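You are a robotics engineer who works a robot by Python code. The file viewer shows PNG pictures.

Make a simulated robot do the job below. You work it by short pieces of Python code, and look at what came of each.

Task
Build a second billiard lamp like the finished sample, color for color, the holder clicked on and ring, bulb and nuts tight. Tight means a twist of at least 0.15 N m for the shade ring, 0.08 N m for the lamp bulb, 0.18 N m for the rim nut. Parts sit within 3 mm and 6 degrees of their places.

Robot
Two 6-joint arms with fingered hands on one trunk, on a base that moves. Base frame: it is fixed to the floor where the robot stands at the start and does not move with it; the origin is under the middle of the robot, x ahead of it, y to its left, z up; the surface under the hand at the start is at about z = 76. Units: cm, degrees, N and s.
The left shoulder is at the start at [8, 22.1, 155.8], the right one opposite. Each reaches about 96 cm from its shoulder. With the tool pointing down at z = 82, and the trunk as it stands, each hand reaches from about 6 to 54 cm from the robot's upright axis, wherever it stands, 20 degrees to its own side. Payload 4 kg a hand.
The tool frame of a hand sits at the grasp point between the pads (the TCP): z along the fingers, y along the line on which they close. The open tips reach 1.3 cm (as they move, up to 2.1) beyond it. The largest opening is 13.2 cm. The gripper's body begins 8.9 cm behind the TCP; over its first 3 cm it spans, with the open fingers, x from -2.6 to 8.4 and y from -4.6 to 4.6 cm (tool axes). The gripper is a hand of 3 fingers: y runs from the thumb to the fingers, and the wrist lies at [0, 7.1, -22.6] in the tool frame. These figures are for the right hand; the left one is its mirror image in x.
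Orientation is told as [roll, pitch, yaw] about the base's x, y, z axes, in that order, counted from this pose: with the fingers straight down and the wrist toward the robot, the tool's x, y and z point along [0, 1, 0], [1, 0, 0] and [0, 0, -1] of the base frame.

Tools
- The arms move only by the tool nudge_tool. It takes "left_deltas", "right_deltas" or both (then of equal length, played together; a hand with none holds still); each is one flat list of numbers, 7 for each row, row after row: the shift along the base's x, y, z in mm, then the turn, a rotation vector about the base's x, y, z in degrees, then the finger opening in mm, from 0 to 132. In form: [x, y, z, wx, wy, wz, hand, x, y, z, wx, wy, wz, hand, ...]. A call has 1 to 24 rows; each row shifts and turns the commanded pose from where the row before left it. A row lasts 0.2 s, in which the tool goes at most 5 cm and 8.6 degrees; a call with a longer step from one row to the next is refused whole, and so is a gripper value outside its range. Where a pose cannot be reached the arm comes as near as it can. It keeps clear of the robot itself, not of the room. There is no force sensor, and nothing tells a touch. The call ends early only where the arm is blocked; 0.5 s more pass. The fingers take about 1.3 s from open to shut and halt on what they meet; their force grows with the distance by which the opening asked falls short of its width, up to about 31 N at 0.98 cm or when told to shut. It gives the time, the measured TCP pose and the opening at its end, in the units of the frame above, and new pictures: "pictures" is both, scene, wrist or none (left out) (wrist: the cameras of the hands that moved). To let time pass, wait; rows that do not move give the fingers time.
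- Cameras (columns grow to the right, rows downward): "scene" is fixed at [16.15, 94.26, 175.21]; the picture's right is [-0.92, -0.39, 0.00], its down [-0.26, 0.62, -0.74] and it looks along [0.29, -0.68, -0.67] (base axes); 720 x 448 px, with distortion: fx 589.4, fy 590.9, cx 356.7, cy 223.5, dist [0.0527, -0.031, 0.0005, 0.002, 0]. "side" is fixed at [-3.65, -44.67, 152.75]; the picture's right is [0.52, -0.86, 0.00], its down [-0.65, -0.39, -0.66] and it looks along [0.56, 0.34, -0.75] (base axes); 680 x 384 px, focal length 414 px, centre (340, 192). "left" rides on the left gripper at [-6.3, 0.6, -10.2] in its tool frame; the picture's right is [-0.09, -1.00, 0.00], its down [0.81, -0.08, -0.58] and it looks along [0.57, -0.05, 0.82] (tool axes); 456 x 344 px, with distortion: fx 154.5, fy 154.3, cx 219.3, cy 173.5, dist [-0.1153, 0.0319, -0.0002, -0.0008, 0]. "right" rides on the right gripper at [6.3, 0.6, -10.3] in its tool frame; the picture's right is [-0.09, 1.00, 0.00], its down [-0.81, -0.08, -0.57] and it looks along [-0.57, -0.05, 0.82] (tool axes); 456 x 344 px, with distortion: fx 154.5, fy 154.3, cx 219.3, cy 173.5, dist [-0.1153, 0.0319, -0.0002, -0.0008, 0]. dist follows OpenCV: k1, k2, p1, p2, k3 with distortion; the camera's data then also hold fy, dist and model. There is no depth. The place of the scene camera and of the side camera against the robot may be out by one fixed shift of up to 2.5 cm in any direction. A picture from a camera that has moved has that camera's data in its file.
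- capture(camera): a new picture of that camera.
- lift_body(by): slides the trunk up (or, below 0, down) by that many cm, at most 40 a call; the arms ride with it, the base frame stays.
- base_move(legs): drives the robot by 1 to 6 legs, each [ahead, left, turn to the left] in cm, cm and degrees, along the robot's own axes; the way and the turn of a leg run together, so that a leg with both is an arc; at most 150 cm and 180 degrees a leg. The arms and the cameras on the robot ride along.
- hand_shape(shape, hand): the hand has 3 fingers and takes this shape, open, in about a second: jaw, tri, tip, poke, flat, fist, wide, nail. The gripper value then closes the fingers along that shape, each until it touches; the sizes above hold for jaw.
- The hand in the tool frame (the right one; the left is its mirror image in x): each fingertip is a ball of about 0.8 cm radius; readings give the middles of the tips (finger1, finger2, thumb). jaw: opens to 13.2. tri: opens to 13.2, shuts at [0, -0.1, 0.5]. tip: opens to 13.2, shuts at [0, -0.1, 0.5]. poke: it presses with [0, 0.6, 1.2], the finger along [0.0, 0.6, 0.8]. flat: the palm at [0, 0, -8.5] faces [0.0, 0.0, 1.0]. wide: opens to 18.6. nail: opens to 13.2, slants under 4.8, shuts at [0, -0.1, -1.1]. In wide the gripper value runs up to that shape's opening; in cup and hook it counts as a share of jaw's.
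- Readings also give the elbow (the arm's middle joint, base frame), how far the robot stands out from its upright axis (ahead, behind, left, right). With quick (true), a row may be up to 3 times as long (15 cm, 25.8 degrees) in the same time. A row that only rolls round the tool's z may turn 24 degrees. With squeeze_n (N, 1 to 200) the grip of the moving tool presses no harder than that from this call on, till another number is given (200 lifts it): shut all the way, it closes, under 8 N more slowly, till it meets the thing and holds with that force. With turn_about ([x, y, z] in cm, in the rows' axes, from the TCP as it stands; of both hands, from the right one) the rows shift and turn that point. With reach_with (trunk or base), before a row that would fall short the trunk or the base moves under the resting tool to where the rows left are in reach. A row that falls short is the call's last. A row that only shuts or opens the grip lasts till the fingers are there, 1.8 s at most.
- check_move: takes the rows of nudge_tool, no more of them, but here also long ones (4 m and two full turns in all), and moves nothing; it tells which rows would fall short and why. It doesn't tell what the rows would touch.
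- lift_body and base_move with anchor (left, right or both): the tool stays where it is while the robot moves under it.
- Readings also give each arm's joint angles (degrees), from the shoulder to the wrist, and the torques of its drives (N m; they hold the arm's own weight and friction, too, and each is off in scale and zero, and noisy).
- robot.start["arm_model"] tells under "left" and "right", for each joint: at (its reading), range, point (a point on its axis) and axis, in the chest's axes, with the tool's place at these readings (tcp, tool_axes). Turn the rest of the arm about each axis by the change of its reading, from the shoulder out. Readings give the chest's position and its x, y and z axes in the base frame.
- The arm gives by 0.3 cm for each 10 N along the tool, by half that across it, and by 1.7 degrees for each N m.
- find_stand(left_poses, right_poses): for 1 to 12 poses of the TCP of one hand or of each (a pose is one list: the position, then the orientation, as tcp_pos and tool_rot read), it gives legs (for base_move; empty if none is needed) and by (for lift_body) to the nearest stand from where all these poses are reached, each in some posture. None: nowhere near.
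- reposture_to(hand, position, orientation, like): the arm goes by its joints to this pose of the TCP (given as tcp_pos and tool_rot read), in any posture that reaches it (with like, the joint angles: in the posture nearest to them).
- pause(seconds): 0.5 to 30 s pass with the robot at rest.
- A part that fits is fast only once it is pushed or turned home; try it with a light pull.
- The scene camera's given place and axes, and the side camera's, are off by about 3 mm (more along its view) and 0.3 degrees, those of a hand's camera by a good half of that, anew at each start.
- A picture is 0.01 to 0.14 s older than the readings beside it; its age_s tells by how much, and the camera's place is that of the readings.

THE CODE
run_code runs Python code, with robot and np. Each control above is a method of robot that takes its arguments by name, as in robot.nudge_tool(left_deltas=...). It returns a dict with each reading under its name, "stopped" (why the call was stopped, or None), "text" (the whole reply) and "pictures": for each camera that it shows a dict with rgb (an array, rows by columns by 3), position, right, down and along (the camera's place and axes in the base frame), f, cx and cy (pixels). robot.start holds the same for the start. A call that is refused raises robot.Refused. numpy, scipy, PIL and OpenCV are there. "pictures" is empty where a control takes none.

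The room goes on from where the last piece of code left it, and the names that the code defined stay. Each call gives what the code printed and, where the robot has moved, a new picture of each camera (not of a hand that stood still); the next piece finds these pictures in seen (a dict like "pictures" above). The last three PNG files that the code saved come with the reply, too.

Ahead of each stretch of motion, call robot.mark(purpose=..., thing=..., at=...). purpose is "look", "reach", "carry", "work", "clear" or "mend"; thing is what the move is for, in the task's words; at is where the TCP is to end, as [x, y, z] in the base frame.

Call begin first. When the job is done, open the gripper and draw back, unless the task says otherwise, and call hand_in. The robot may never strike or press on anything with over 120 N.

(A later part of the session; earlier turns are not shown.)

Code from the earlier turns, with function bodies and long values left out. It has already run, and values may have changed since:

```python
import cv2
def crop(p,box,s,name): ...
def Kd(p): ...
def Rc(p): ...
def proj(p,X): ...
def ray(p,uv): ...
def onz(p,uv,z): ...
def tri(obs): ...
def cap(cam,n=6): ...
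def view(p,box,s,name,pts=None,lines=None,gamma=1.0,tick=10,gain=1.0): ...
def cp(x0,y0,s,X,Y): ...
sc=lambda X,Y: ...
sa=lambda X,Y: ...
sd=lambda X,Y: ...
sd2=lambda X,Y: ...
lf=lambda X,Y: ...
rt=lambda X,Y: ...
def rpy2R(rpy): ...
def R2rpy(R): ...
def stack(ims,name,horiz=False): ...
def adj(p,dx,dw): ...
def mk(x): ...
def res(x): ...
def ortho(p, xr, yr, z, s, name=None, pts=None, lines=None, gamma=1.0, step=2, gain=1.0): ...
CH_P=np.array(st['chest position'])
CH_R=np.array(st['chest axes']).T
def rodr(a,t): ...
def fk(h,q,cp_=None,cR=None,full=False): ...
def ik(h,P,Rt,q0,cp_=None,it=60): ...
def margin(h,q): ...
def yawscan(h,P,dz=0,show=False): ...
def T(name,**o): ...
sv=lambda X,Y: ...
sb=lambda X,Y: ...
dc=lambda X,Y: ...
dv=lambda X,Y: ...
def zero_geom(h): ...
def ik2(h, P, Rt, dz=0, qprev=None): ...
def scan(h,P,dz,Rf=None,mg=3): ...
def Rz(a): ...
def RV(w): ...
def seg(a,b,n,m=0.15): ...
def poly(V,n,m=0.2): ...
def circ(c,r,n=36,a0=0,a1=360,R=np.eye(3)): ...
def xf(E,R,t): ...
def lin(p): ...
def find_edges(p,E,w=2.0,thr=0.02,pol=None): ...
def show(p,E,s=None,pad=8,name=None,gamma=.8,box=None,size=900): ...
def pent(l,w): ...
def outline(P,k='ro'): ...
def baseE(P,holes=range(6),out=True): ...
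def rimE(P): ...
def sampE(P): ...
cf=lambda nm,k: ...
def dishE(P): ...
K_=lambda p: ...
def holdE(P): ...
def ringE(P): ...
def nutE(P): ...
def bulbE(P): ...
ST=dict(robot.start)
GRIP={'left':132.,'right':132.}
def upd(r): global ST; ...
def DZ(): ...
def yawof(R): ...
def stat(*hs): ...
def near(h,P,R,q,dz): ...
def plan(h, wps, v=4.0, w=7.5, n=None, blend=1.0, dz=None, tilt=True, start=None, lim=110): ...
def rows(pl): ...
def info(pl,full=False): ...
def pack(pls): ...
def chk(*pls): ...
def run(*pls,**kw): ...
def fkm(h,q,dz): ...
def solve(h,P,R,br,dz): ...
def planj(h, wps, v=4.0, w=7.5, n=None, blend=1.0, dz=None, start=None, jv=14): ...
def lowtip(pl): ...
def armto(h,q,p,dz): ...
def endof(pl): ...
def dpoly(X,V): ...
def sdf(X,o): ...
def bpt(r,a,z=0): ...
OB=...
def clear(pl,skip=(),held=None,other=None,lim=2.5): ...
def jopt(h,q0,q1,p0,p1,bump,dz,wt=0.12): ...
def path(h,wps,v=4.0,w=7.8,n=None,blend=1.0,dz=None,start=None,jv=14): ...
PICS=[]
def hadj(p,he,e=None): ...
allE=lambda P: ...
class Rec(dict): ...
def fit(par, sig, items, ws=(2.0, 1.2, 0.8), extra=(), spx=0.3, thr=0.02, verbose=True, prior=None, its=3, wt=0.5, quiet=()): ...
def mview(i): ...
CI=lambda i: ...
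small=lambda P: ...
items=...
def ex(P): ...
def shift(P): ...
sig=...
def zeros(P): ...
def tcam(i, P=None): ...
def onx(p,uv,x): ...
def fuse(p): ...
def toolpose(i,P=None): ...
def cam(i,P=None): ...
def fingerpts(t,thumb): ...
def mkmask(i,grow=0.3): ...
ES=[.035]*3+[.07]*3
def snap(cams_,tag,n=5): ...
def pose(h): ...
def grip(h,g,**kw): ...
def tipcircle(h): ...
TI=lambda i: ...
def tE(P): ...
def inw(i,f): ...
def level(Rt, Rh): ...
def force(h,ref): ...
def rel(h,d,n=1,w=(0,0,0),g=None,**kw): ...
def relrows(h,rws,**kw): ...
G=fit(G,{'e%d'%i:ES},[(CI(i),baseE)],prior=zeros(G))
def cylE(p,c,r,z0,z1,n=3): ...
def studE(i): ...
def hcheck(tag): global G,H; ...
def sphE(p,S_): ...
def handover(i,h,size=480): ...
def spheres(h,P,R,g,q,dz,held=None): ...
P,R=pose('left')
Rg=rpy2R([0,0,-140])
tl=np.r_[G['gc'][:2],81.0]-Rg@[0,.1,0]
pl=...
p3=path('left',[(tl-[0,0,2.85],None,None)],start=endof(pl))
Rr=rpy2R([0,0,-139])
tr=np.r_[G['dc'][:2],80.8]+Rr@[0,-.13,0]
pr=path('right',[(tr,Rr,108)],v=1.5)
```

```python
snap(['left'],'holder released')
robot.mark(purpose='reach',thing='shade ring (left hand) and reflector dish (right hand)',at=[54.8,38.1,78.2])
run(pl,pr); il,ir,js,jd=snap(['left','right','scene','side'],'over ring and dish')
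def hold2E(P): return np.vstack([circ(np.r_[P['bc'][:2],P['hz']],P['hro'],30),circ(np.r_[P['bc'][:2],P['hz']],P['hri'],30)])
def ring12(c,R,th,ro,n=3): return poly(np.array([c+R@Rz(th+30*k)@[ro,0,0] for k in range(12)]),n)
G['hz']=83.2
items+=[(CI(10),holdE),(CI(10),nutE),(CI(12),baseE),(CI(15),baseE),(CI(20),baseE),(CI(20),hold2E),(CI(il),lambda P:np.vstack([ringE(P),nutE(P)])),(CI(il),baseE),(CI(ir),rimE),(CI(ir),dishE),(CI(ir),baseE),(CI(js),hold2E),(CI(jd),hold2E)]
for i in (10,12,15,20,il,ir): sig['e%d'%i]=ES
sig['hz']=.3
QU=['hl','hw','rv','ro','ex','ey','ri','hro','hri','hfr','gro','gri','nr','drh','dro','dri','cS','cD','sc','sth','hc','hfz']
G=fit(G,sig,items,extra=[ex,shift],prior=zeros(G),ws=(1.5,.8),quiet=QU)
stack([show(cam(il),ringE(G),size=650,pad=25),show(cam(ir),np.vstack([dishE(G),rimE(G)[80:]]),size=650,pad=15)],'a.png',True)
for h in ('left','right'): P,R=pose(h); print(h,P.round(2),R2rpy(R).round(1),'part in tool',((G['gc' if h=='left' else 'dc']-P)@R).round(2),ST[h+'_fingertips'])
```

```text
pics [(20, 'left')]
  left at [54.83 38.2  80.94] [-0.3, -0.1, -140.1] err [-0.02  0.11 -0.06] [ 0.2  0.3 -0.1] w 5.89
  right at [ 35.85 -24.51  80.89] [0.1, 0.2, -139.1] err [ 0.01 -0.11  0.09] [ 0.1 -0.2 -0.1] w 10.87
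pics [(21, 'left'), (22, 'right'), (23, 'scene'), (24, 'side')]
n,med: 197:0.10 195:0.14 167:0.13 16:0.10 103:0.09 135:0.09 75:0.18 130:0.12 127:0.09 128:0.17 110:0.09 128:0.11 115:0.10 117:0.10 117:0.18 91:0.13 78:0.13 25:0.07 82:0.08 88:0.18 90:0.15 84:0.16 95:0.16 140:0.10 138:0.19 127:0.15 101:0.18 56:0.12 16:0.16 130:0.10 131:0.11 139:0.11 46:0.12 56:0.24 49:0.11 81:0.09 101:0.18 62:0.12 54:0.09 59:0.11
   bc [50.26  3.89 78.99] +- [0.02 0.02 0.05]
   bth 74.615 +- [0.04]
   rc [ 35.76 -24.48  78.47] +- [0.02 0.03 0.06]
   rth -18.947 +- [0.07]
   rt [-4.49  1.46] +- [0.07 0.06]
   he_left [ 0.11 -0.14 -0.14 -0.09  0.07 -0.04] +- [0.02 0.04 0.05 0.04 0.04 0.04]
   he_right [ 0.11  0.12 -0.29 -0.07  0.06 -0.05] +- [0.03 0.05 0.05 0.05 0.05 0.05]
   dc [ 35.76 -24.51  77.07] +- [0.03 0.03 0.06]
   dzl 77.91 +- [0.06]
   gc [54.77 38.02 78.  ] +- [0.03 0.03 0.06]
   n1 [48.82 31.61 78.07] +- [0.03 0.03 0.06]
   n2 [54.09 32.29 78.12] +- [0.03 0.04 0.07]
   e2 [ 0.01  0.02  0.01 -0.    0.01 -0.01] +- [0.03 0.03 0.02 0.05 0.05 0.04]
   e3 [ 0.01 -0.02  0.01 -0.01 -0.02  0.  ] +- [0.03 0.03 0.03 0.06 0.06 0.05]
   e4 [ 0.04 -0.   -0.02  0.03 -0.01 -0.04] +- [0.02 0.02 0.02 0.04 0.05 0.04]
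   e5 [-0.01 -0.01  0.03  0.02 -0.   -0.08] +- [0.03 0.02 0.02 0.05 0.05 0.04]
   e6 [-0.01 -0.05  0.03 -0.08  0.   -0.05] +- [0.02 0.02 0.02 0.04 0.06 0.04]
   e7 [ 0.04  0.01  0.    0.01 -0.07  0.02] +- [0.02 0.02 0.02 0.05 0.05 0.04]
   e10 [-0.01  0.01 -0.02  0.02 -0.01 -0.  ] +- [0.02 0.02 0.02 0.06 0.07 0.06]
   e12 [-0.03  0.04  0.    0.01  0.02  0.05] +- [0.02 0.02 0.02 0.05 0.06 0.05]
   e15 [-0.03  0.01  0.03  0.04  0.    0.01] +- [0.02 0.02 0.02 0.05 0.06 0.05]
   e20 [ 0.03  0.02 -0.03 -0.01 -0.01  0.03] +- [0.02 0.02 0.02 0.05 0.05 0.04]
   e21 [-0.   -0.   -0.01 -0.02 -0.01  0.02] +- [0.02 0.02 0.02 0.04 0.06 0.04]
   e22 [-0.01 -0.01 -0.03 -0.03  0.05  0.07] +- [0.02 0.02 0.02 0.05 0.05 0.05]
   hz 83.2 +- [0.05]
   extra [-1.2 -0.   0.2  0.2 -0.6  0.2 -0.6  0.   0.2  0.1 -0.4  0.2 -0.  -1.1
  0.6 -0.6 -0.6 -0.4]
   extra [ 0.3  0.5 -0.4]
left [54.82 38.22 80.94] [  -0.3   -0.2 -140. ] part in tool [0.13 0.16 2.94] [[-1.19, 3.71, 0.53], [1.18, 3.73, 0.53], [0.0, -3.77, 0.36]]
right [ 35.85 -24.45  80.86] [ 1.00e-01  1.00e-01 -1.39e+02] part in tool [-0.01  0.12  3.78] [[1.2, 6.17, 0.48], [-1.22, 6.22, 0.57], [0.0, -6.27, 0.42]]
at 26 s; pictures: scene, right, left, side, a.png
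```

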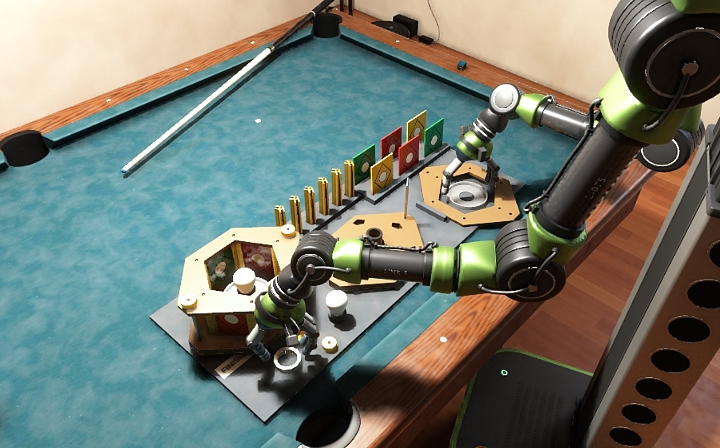

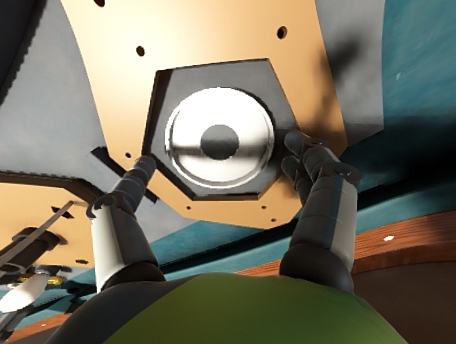

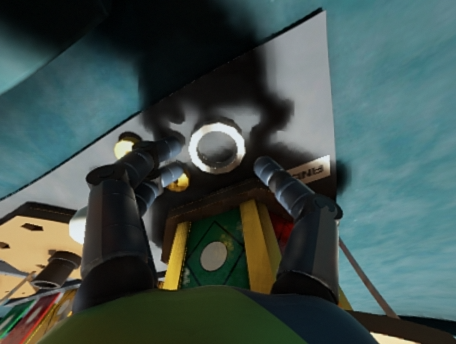

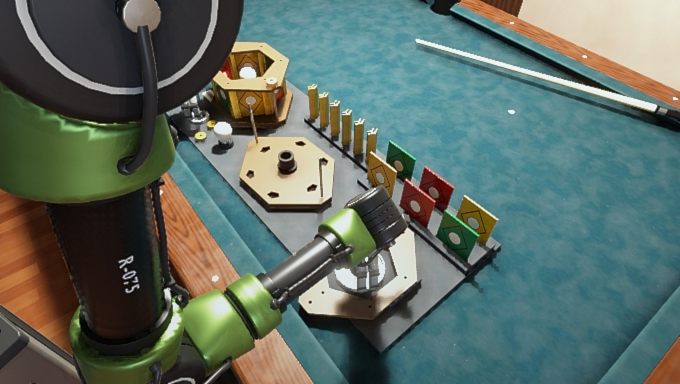

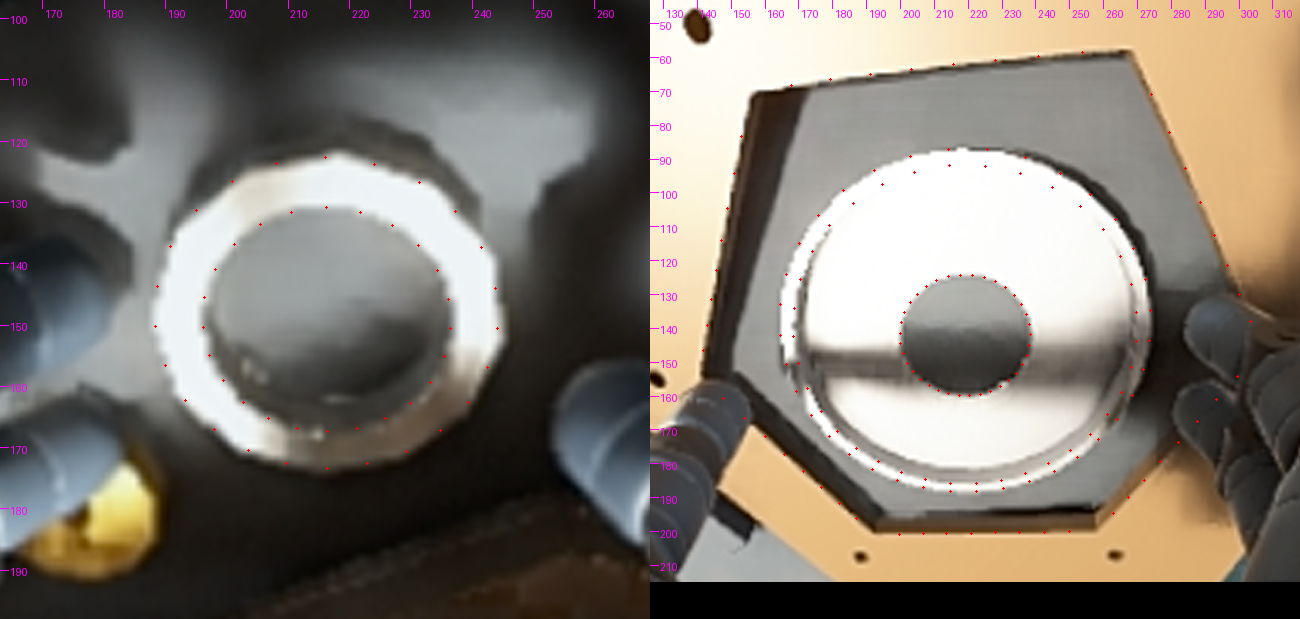

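```python
G.update(gth=-140.,gR=2.72)
def ringE(P): return np.vstack([ring12(P['gc'],np.eye(3),P['gth'],P['gR']),circ(P['gc'],P['gri'],24)])
best=[]
for a in (-150,-140,-130):
    H=fit({**G,'gth':a},dict(gth=10,gR=.1,gri=.05,gc=.05),[(CI(21),ringE),(CI(6),ringE)],ws=(1.5,1,.8))
show(cam(21),ringE(H),size=600,pad=10,name='a.png');
```

```text
n,med: 58:0.17 40:0.23
   gth -138.543 +- [1.17]
   gR 2.727 +- [0.01]
   gri 1.926 +- [0.01]
   gc [54.77 38.03 78.02] +- [0.01 0.02 0.04]
n,med: 59:0.17 40:0.22
   gth -138.288 +- [1.22]
   gR 2.711 +- [0.01]
   gri 1.926 +- [0.01]
   gc [54.77 38.03 78.01] +- [0.01 0.02 0.04]
n,med: 59:0.16 40:0.20
   gth -138.102 +- [1.23]
   gR 2.712 +- [0.01]
   gri 1.925 +- [0.01]
   gc [54.77 38.03 78.01] +- [0.01 0.02 0.04]
at 26 s; pictures: a.png
```

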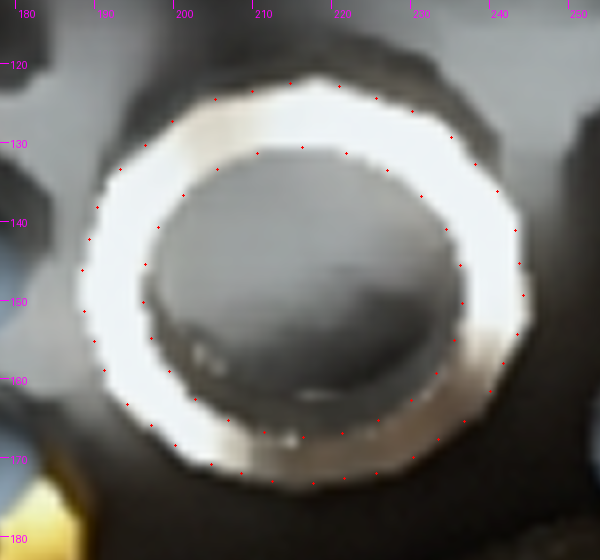

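```python
G.update(gth=H['gth'],gR=H['gR'],gri=H['gri'])
def Rx(a): return RV([a,0,0])
Rg=rpy2R([0,0,-140])@Rx(-1.8); tl=np.r_[G['gc'][:2],77.64]-Rg@[0,.1,.43]
Rr=rpy2R([0,0,-139])@Rx(-.6); tr=np.r_[G['dc'][:2],77.64]-Rr@[0,.12,.47]
pl=path('left',[(tl,Rg,None)],v=.9,blend=.8); pr=path('right',[(tr,Rr,None)],v=.9,blend=.8); clear(pl,skip=['tray','ring'])
REF=dict(ST); run(pl,pr); print(force('left',REF),'\n',force('right',REF)); stat()
```

```text
clear left {'sample': (1.1, 'palm', 5), 'nut2': (0.5, 'finger', 4), 'nut1': (2.1, 'finger', 5)}
  left at [55.12 38.04 78.41] [-0.1, -1.3, -140.0] err [ 0.27 -0.05  0.34] [ 0.4 -0.3 -0. ] w 5.8
  right at [ 35.86 -24.45  78.2 ] [0.5, -0.6, -138.9] err [ 0.01 -0.02  0.09] [-0.4 -0.3  0.1] w 10.83
F [-3.1 -0.8  9.7] M [ 0.07 -0.31  0.09] dtq [-0.18 -1.93 -3.88  0.27 -0.15 -0.04] 
 F [-1.4  2.1  8.1] M [ 0.02 -0.29  0.02] dtq [ 0.25 -0.33 -2.92 -0.96  0.02 -0.09]
left tcp [55.12, 38.04, 78.41] rot [-0.1, -1.3, -140.0] w 5.8 jaw tips [[-1.19, 3.71, 0.53], [1.18, 3.73, 0.53], [0.0, -3.77, 0.36]] 
    q [15.6, 9.3, 0.0, 76.2, -19.3, -51.0, -148.2] tq [-0.33, 9.72, 1.67, 5.28, -0.03, 0.24, 0.03]
right tcp [35.86, -24.45, 78.2] rot [0.5, -0.6, -138.9] w 10.83 jaw tips [[1.23, 6.02, 0.44], [-1.22, 6.22, 0.57], [0.01, -6.39, 0.38]] 
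    q [16.8, -21.4, 0.0, 106.2, 35.9, -65.8, 112.5] tq [1.16, 0.74, -0.58, 7.55, -0.23, 0.03, -0.14]
clock 27.5 dz -12.0 base [-0.05, 0.17, 0.0]
at 28 s; pictures: scene, right, left, side
```

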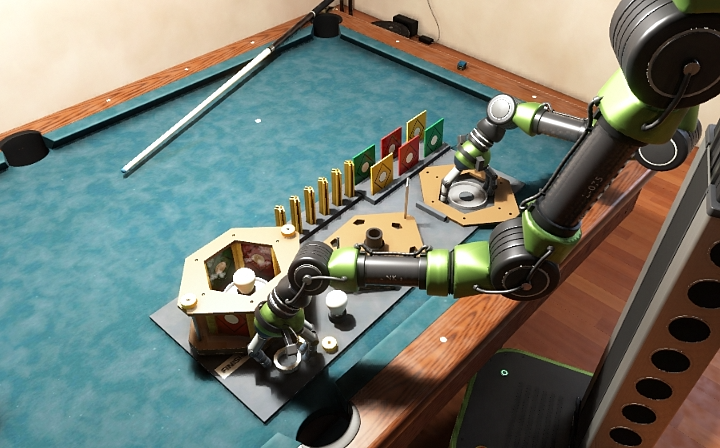

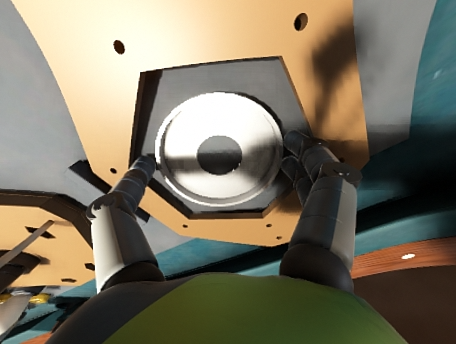

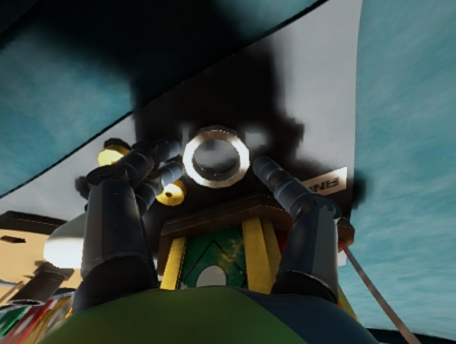

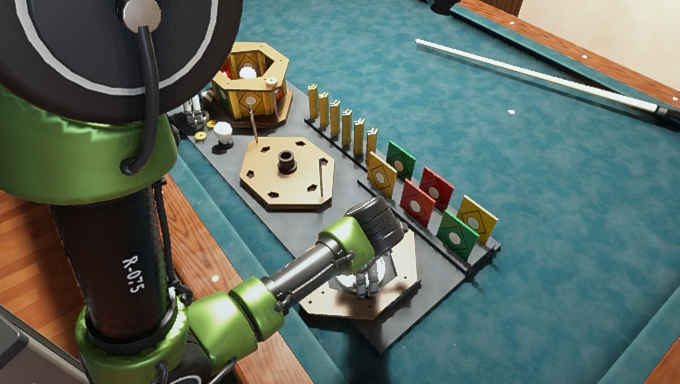

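```python
il,ir,js,jd=snap(['left','right','scene','side'],'down at ring and dish')
G=fit(G,{'e%d'%il:ES,'e%d'%ir:ES},[(CI(il),ringE),(CI(il),nutE),(CI(il),baseE),(CI(ir),rimE),(CI(ir),dishE),(CI(ir),baseE)],prior=zeros(G))
for h in ('left','right'): P,R=pose(h); print(h,P.round(2),R2rpy(R).round(1),'tips',(P+np.array(ST[h+'_fingertips'])@R.T).round(2))
stack([show(cam(il),np.vstack([ringE(G),nutE(G),sampE(G)]),box=(80,90,360,300),size=750,gamma=.55),show(cam(ir),np.vstack([dishE(G),rimE(G)[80:]]),size=650,pad=15)],'a.png',True)
stack([view(cam(js),(230,270,340,385),7,None,gamma=.6),view(cam(jd),(165,60,255,150),7,None,gamma=.6)],'b.png',True)
```

```text
pics [(25, 'left'), (26, 'right'), (27, 'scene'), (28, 'side')]
n,med: 59:0.17 13:0.22 19:0.10 69:0.10 91:0.23 38:0.07
   e25 [-0.09 -0.06 -0.03 -0.06  0.03  0.  ] +- [0.01 0.01 0.02 0.04 0.06 0.04]
   e26 [ 0.03  0.01  0.04  0.03  0.05 -0.05] +- [0.01 0.   0.01 0.03 0.04 0.04]
left [55.02 38.05 78.37] [   0.    -1.4 -140. ] tips [[51.4  36.57 77.93]
 [52.91 34.74 77.93]
 [57.9  40.47 77.92]]
right [ 35.89 -24.48  78.19] [   0.4   -0.6 -139. ] tips [[ 32.15 -29.37  77.82]
 [ 30.39 -27.65  77.68]
 [ 40.72 -20.3   77.74]]
at 28 s; pictures: a.png, b.png
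```

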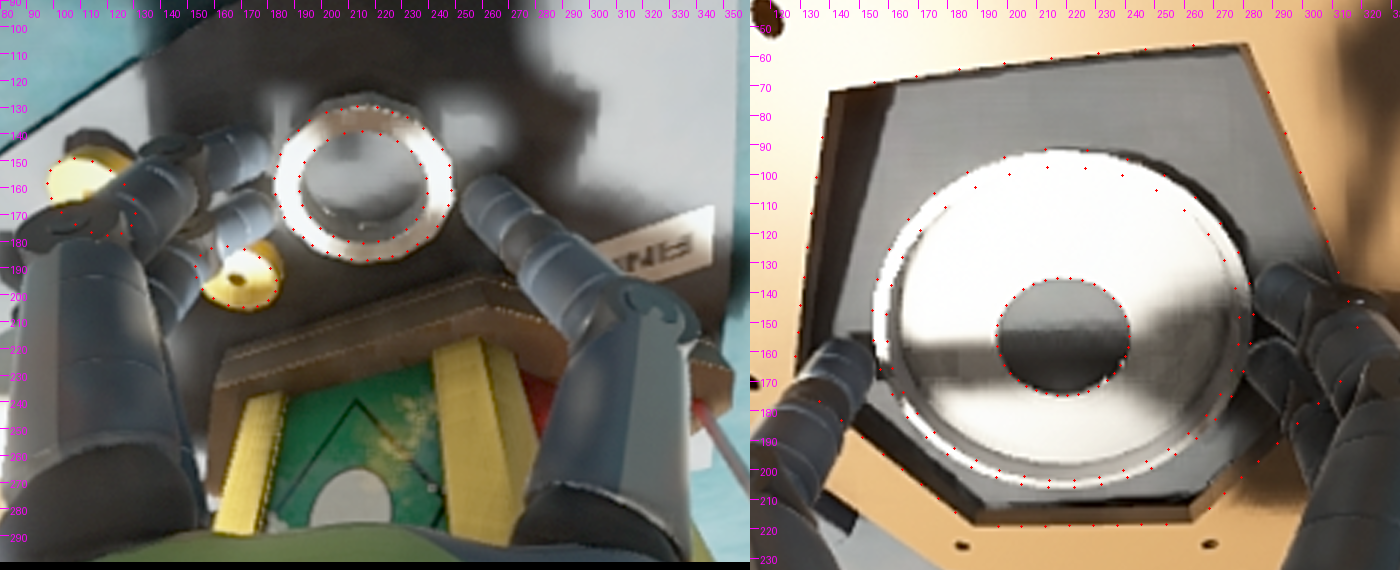

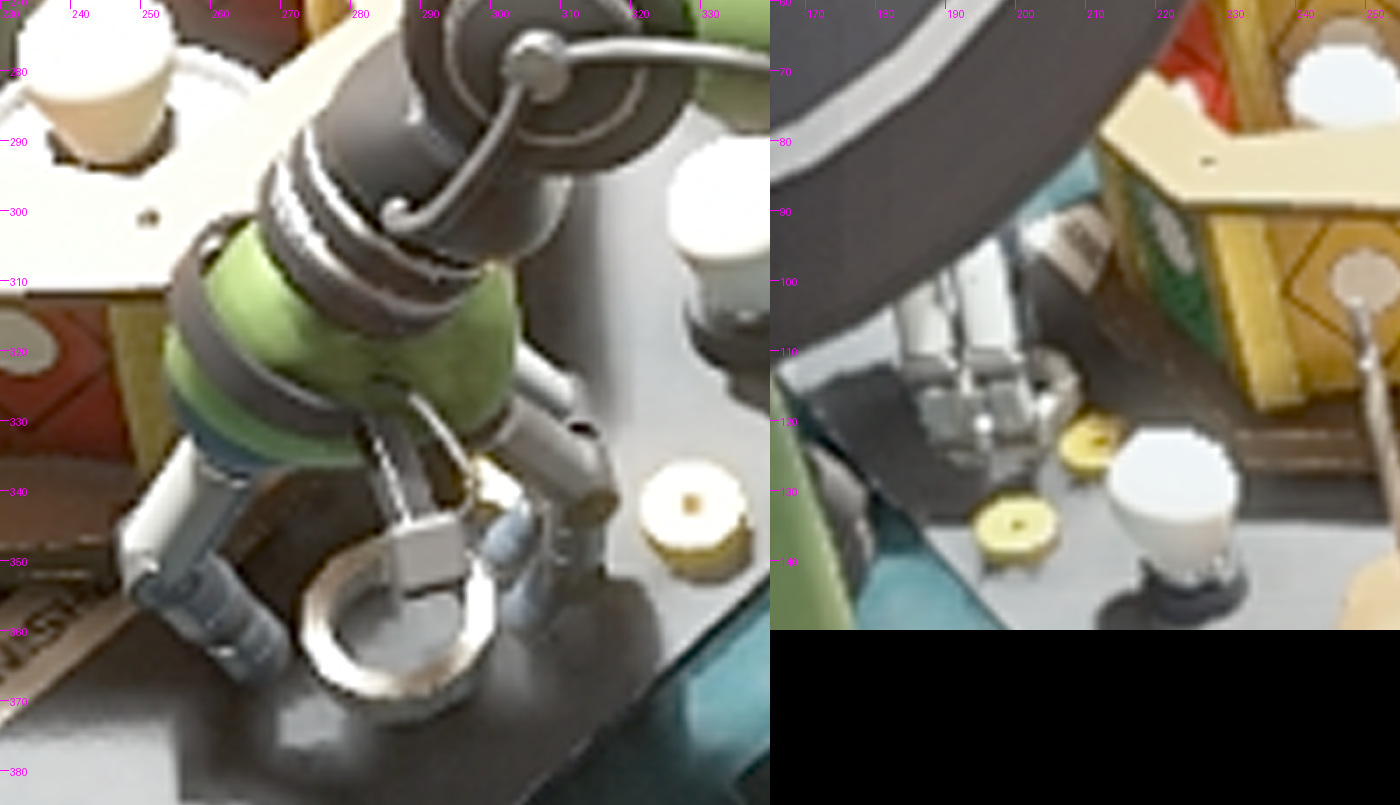

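```python
r=upd(robot.nudge_tool(left_deltas=[-.5,0,2.2,0,0,0,56]+[0,0,0,0,0,0,0],right_deltas=[0,0,.6,0,0,0,106]+[0,0,0,0,0,0,0],squeeze_n=10)); GRIP.update(left=0.,right=0.)
stat(); print(tipcircle('left'),tipcircle('right')); print(force('left',REF),'\n',force('right',REF))
il,ir=snap(['left','right'],'ring and dish gripped')
stack([view(cam(il),(150,100,290,220),5,None,gamma=.6),view(cam(ir),(120,70,320,230),3.6,None,gamma=.8)],'a.png',True)
```

```text
left tcp [55.03, 38.03, 78.37] rot [0.0, -1.7, -140.1] w 4.75 jaw tips [[-1.22, 3.21, 0.46], [1.24, 3.09, 0.54], [0.02, -3.26, 0.43]] 
    q [15.7, 9.1, 0.0, 76.7, -19.0, -51.6, -148.5] tq [0.23, 10.96, 1.84, 7.58, -0.02, 0.13, 0.05]
right tcp [36.05, -24.39, 78.37] rot [0.6, -0.5, -138.9] w 9.97 jaw tips [[1.15, 5.62, 0.59], [-1.28, 5.72, 0.61], [0.04, -5.76, 0.48]] 
    q [16.9, -21.4, 0.0, 106.5, 36.0, -65.8, 112.4] tq [0.42, -0.88, -0.43, 7.24, 0.34, -0.42, 0.06]
clock 29.0 dz -12.1 base [-0.05, 0.17, 0.0]
(array([-0.14,  0.06]), 2.53) (array([-0.3 ,  0.02]), 4.99)
F [-0.4 -0.3  2.9] M [ 0.23 -0.14  0.08] dtq [ 0.38 -0.69 -1.58  0.28 -0.26 -0.02] 
 F [-0.  -0.8  7.8] M [ 0.04 -0.16 -0.01] dtq [-0.49 -1.95 -3.23 -0.39 -0.43  0.11]
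pics [(29, 'left'), (30, 'right')]
at 29 s; pictures: scene, right, left, side, a.png
```

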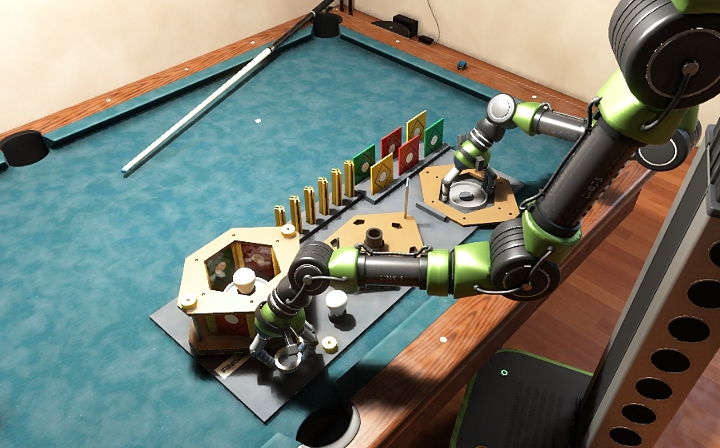

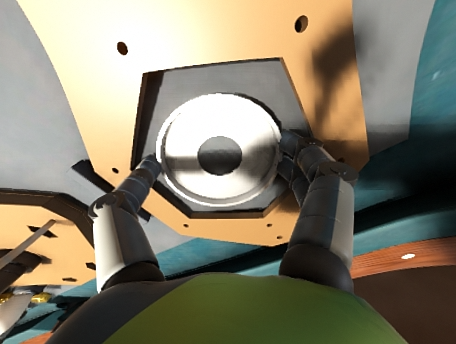

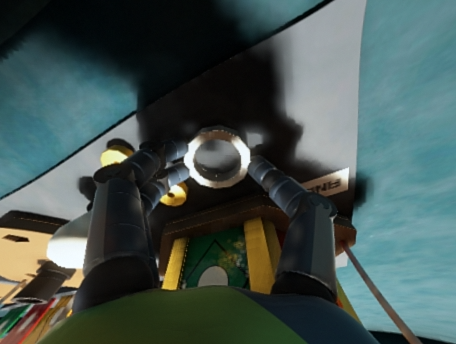

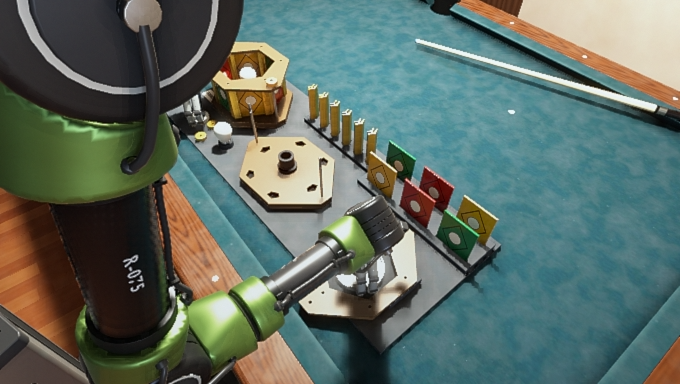

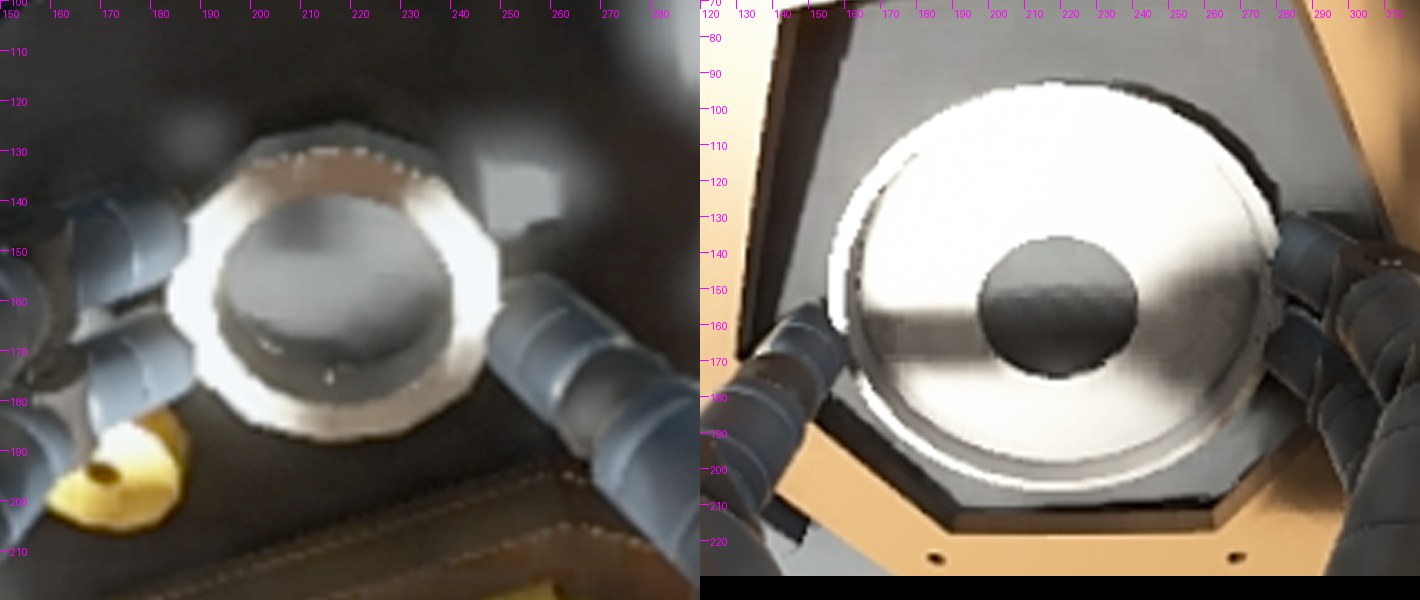

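```python
robot.mark(purpose='carry',thing='reflector dish (right hand), shade ring (left hand)',at=[50.3,3.9,85.5])
pl=path('left',[(pose('left')[0]+[-.2,0,1.5],None,None,'c',.8),(pose('left')[0]+[-1.5,0,4.5],None,None,'c',1.5)]); pr=path('right',[(pose('right')[0]+[0,0,1.5],None,None,'c',.8),(pose('right')[0]+[0,0,5],None,None,'c',1.6)])
run(pl,pr); stat(); il,ir=snap(['left','right'],'ring and dish lifted')
def dishT(P):
    R=RV(np.r_[P['dt'],0]); c=P['dh']
    return np.vstack([circ(c+R@[0,0,.84],P['drh'],36,R=R),circ(c,P['dro'],48,R=R)])
def ringT(P):
    R=RV(np.r_[P['gt'],0]); c=P['gh']
    return np.vstack([ring12(c,R,P['ga'],P['gR']),circ(c,P['gri'],30,R=R)])
G.update(dh=np.array([0,.05,.45]),dt=np.array([.6,0]),gh=np.array([0,.1,.37]),gt=np.array([1.8,0]),ga=0.)
G=fit(G,dict(dh=.3,dt=3,gh=.3,gt=3,ga=8),[(TI(ir),dishT),(TI(il),ringT)],ws=(3,1.5,.8))
stack([show(tcam(il),ringT(G),size=650,pad=15),show(tcam(ir),dishT(G),size=650,pad=15)],'a.png',True)
```

```text
left at [53.23 38.01 82.8 ] [0.0, -1.8, -140.1] err [-0.21  0.02 -0.1 ] [-0.   0.1 -0. ] w 4.73
  right at [ 35.85 -24.4   83.05] [0.3, -0.5, -139.0] err [-0.18  0.06 -0.3 ] [ 0.2  0.1 -0. ] w 9.97
left tcp [53.23, 38.01, 82.8] rot [0.0, -1.8, -140.1] w 4.73 jaw tips [[-1.22, 3.21, 0.46], [1.24, 3.09, 0.54], [0.02, -3.26, 0.43]] 
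    q [16.4, 5.9, 0.0, 88.2, -16.7, -59.4, -152.4] tq [0.11, 11.86, 2.14, 8.52, -0.19, 0.41, 0.07]
right tcp [35.85, -24.4, 83.05] rot [0.3, -0.5, -139.0] w 9.97 jaw tips [[1.15, 5.62, 0.59], [-1.28, 5.72, 0.61], [0.04, -5.76, 0.48]] 
    q [16.7, -22.5, 0.0, 115.3, 34.2, -72.2, 117.5] tq [1.34, 0.54, -0.53, 10.93, 0.82, 0.03, -0.08]
clock 30.9 dz -12.1 base [-0.05, 0.17, 0.0]
pics [(31, 'left'), (32, 'right')]
n,med: 66:0.19 50:0.14
   dh [-0.17  0.11  0.41] +- [0.01 0.01 0.03]
   dt [-1.17  2.55] +- [0.42 0.39]
   gh [-0.13  0.09  0.35] +- [0.03 0.01 0.06]
   gt [1.96 0.45] +- [0.67 0.83]
   ga -2.007 +- [1.53]
at 31 s; pictures: scene, right, left, side, a.png
```

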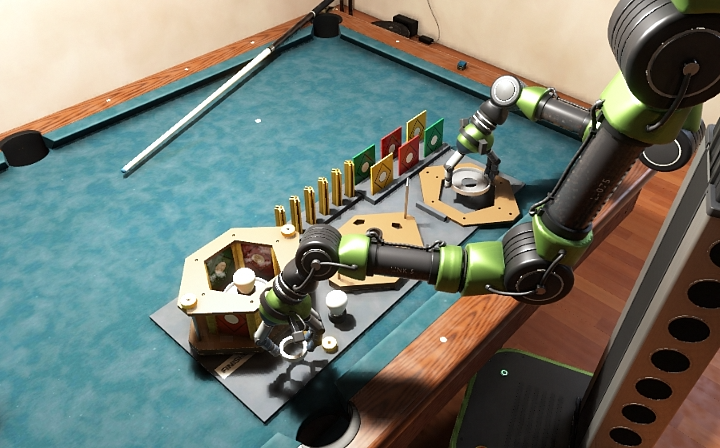

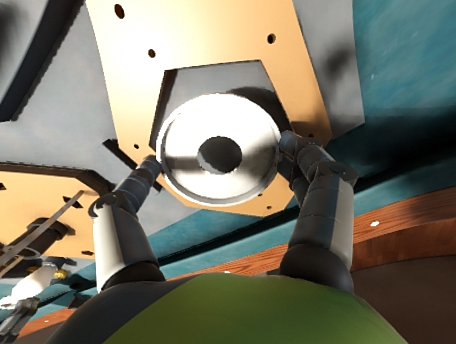

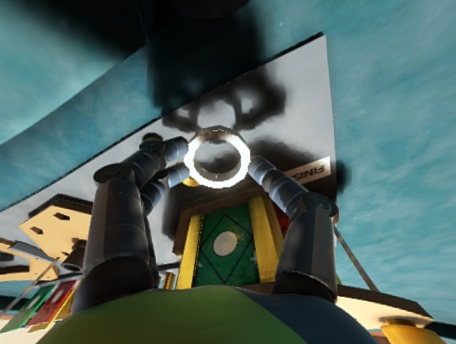

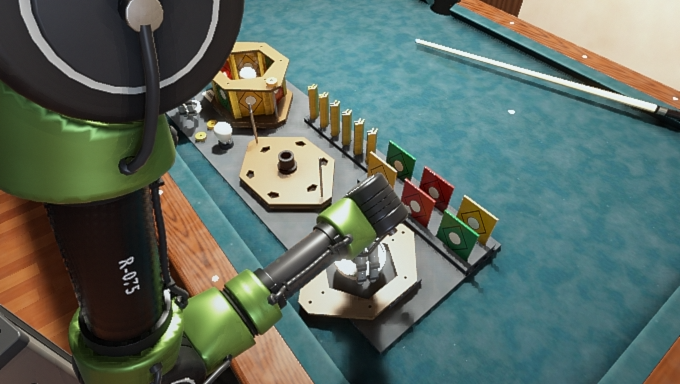

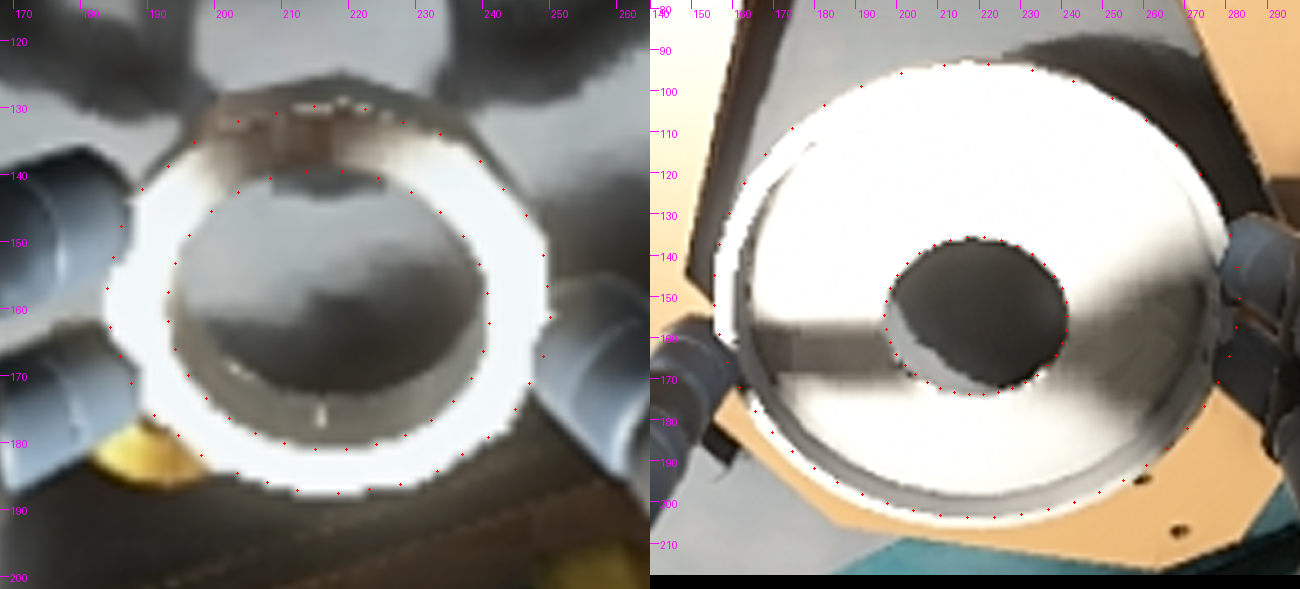

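```python
OB.pop('ring',None)
Rh=RV(np.r_[G['dt'],0]); db=G['dh']+Rh@[0,0,1.1]
Rr=level(rpy2R([0,0,-118]),Rh); tr=np.r_[G['bc'][:2],83.8]-Rr@db
held=[np.r_[4.6*np.cos(a),4.6*np.sin(a),1,.7] for a in np.linspace(0,6.28,16)]+[[0,0,1,.7]]
pr=path('right',[((35.5,-9,87),-130,None),((41,2,87),-124,None),(tr+[-1,0,1.3],Rr,None),(tr,Rr,None,'c',1.2)],v=3.2,blend=1.3); info(pr); clear(pr,held=held,skip=['tray'])
```

```text
right 16 rows; max step 30.8 mm 2.2 deg min margin 19 max dq 7 end q [-25.   9.   0.  88.  27. -66. 140.] max tilt 3
  clear right {'rim': (2.0, 'held', 0), 'holder': (0.4, 'held', 16)}
at 31 s; pictures: none, as the robot has not moved
```

```python
robot.mark(purpose='carry',thing='reflector dish',at=[50.3,3.9,81.8])
run(pr); ir,js,jd=snap(['right','scene','side'],'dish over holder')
def masked(i,polys):
    m=PICS[i]['mask'].astype(np.uint8)
    for pl_ in polys: cv2.fillPoly(m,[np.array(pl_).round().astype(np.int32)],1)
    PICS[i]['mask2']=m>0
    return lambda P:{**cam(i,P),'mask':PICS[i]['mask2']}
G=fit(G,dict(dh=.1,dt=2),[(TI(ir),dishT)],ws=(2,1.2,.8))
mc=masked(ir,[proj(tcam(ir),circ(G['dh'],5.5,40,R=RV(np.r_[G['dt'],0]))[:,:3])])
G=fit(G,{'e%d'%ir:ES},[(mc,baseE),(mc,rimE),(mc,sampE)],prior=zeros(G))
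P,R=pose('right'); Rh=RV(np.r_[G['dt'],0]); db=G['dh']+Rh@[0,0,1.1]; print('dish bottom',(P+R@db).round(2),'axis',(R@Rh[:,2]).round(3),'holder',G['bc'].round(2))
show(cam(ir),np.vstack([inw(ir,dishT)(G),hold2E(G),baseE(G)]),box=(100,30,340,230),size=1000,name='a.png');
```

```text
right at [50.58  3.94 85.35] [-2.6, 1.1, -117.7] err [0.1  0.05 0.04] [-0.   0.1  0.3] w 9.96
pics [(33, 'right'), (34, 'scene'), (35, 'side')]
n,med: 67:0.24
   dh [-0.18  0.09  0.43] +- [0.01 0.01 0.03]
   dt [-1.05  2.35] +- [0.4  0.39]
n,med: 116:0.10 43:0.11 0:0.00
   e33 [ 0.01 -0.    0.11 -0.06  0.01 -0.09] +- [0.01 0.01 0.01 0.04 0.05 0.02]
dish bottom [50.4   4.   83.96] axis [-0.004  0.002 -1.   ] holder [50.26  3.89 78.99]
at 34 s; pictures: scene, right, side, a.png
```

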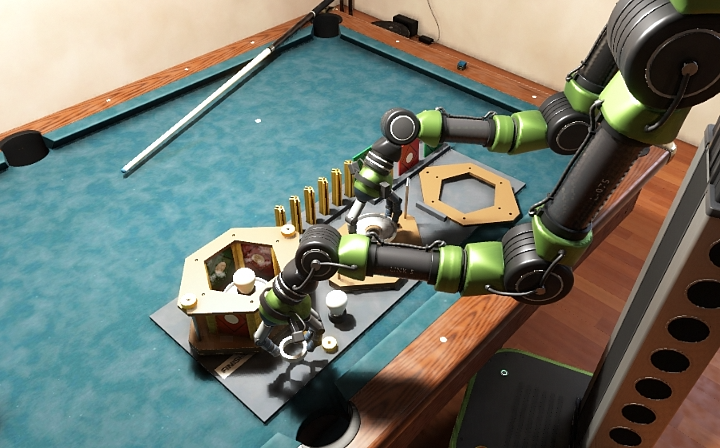

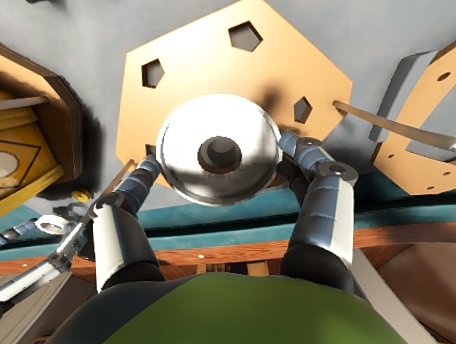

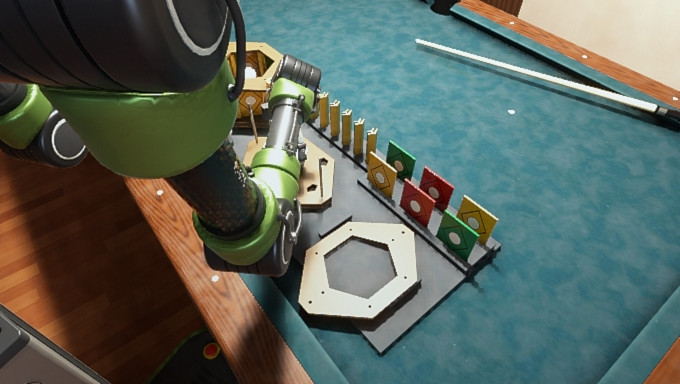

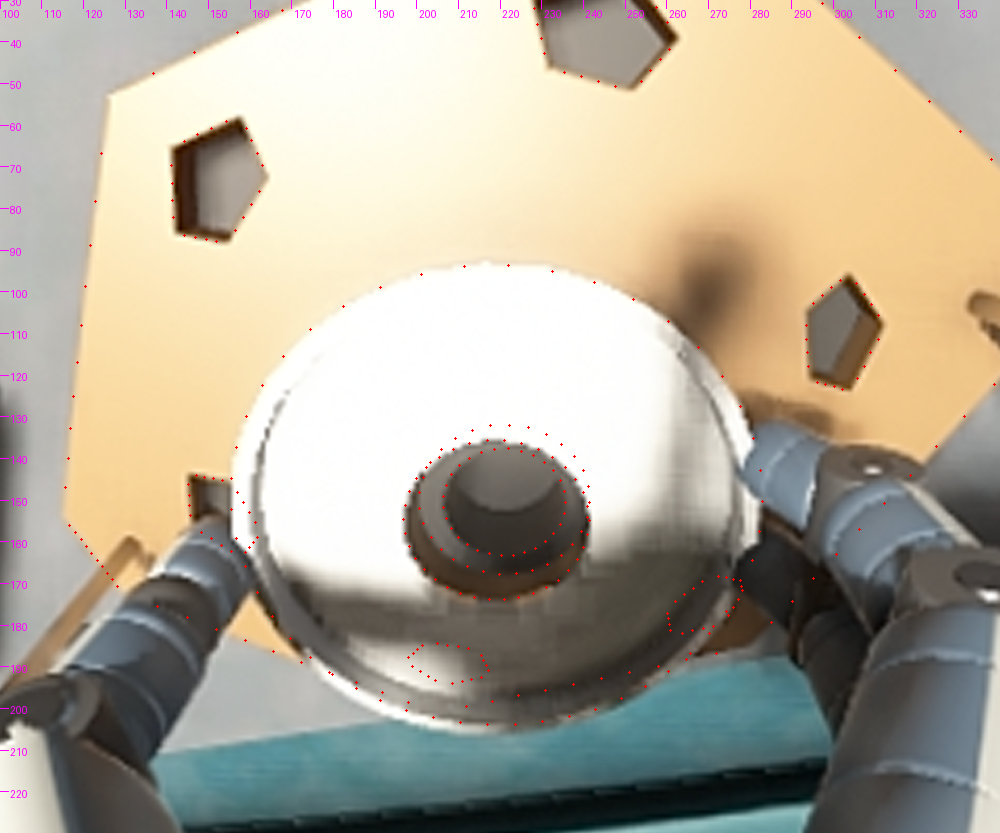

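```python
def dcheck(tag):
    global G
    ir=snap(['right'],tag)[0]
    G=fit(G,dict(dh=.1,dt=2),[(TI(ir),dishT)],ws=(2,1.2,.8))
    mc=masked(ir,[proj(tcam(ir),circ(G['dh'],5.5,40,R=RV(np.r_[G['dt'],0]))[:,:3])])
    G=fit(G,{'e%d'%ir:ES},[(mc,baseE),(mc,rimE)],prior=zeros(G),verbose=False)
    P,R=pose('right'); Rh=RV(np.r_[G['dt'],0]); db=G['dh']+Rh@[0,0,1.1]; print('dish bottom',(P+R@db).round(2),'axis',(R@Rh[:,2]).round(3),force('right',REF))
    show(cam(ir),np.vstack([inw(ir,dishT)(G),hold2E(G)]),box=(140,80,300,215),size=600,name='a.png'); return P+R@db
REF=dict(ST)
relrows('right',[[-1.4,-1.1,-3,0,0,0,0],[0,0,-3,0,0,0,0],[0,0,-3,0,0,0,0],[0,0,-3,0,0,0,0]]); b=dcheck('dish started')
```

```text
pics [(36, 'right')]
n,med: 59:0.21
   dh [-0.18  0.07  0.42] +- [0.01 0.01 0.03]
   dt [0.1  0.87] +- [0.4  0.41]
dish bottom [50.19  3.85 82.72] axis [-0.017  0.033 -0.999] F [2.  1.4 0.8] M [ 0.02  0.08 -0.01] dtq [-0.02 -1.98 -0.65 -0.18 -0.51  0.04]
at 36 s; pictures: scene, right, side, a.png
```

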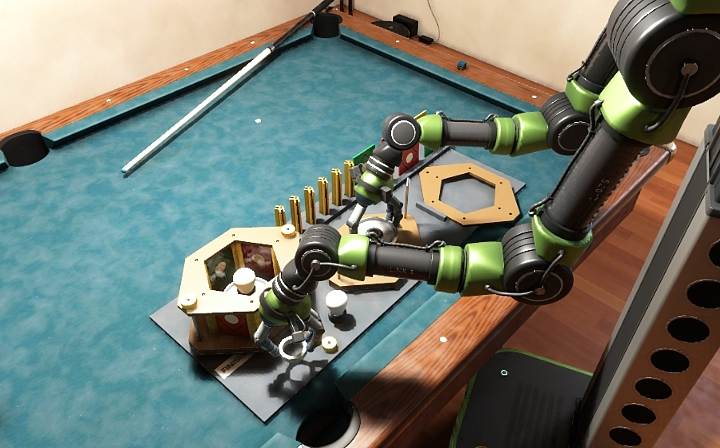

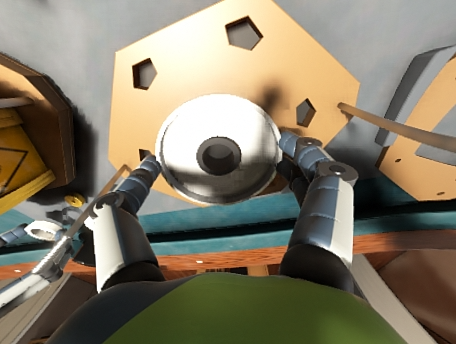

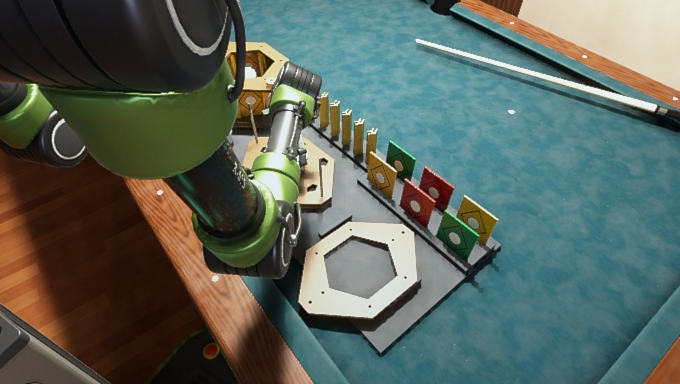

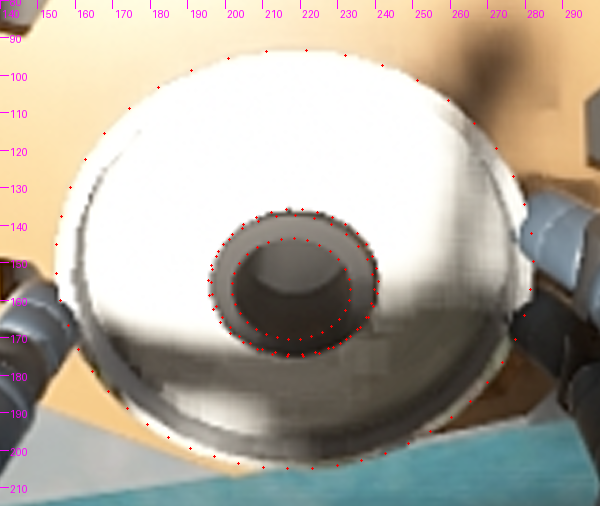

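```python
relrows('right',[[.4,.3,-3,0,0,0,0]]+[[0,0,-5,0,0,0,0]]*4+[[0,0,-2,0,0,0,0]]); b=dcheck('dish down')
```

```text
pics [(37, 'right')]
n,med: 59:0.21
   dh [-0.2   0.09  0.41] +- [0.01 0.01 0.03]
   dt [0.75 1.04] +- [0.33 0.38]
dish bottom [50.24  3.88 80.25] axis [-0.01   0.041 -0.999] F [-1.1  0.6  2. ] M [-0.01 -0.11 -0.  ] dtq [ 0.64 -0.3  -0.96 -0.27 -0.02 -0.05]
at 37 s; pictures: scene, right, side, a.png
```

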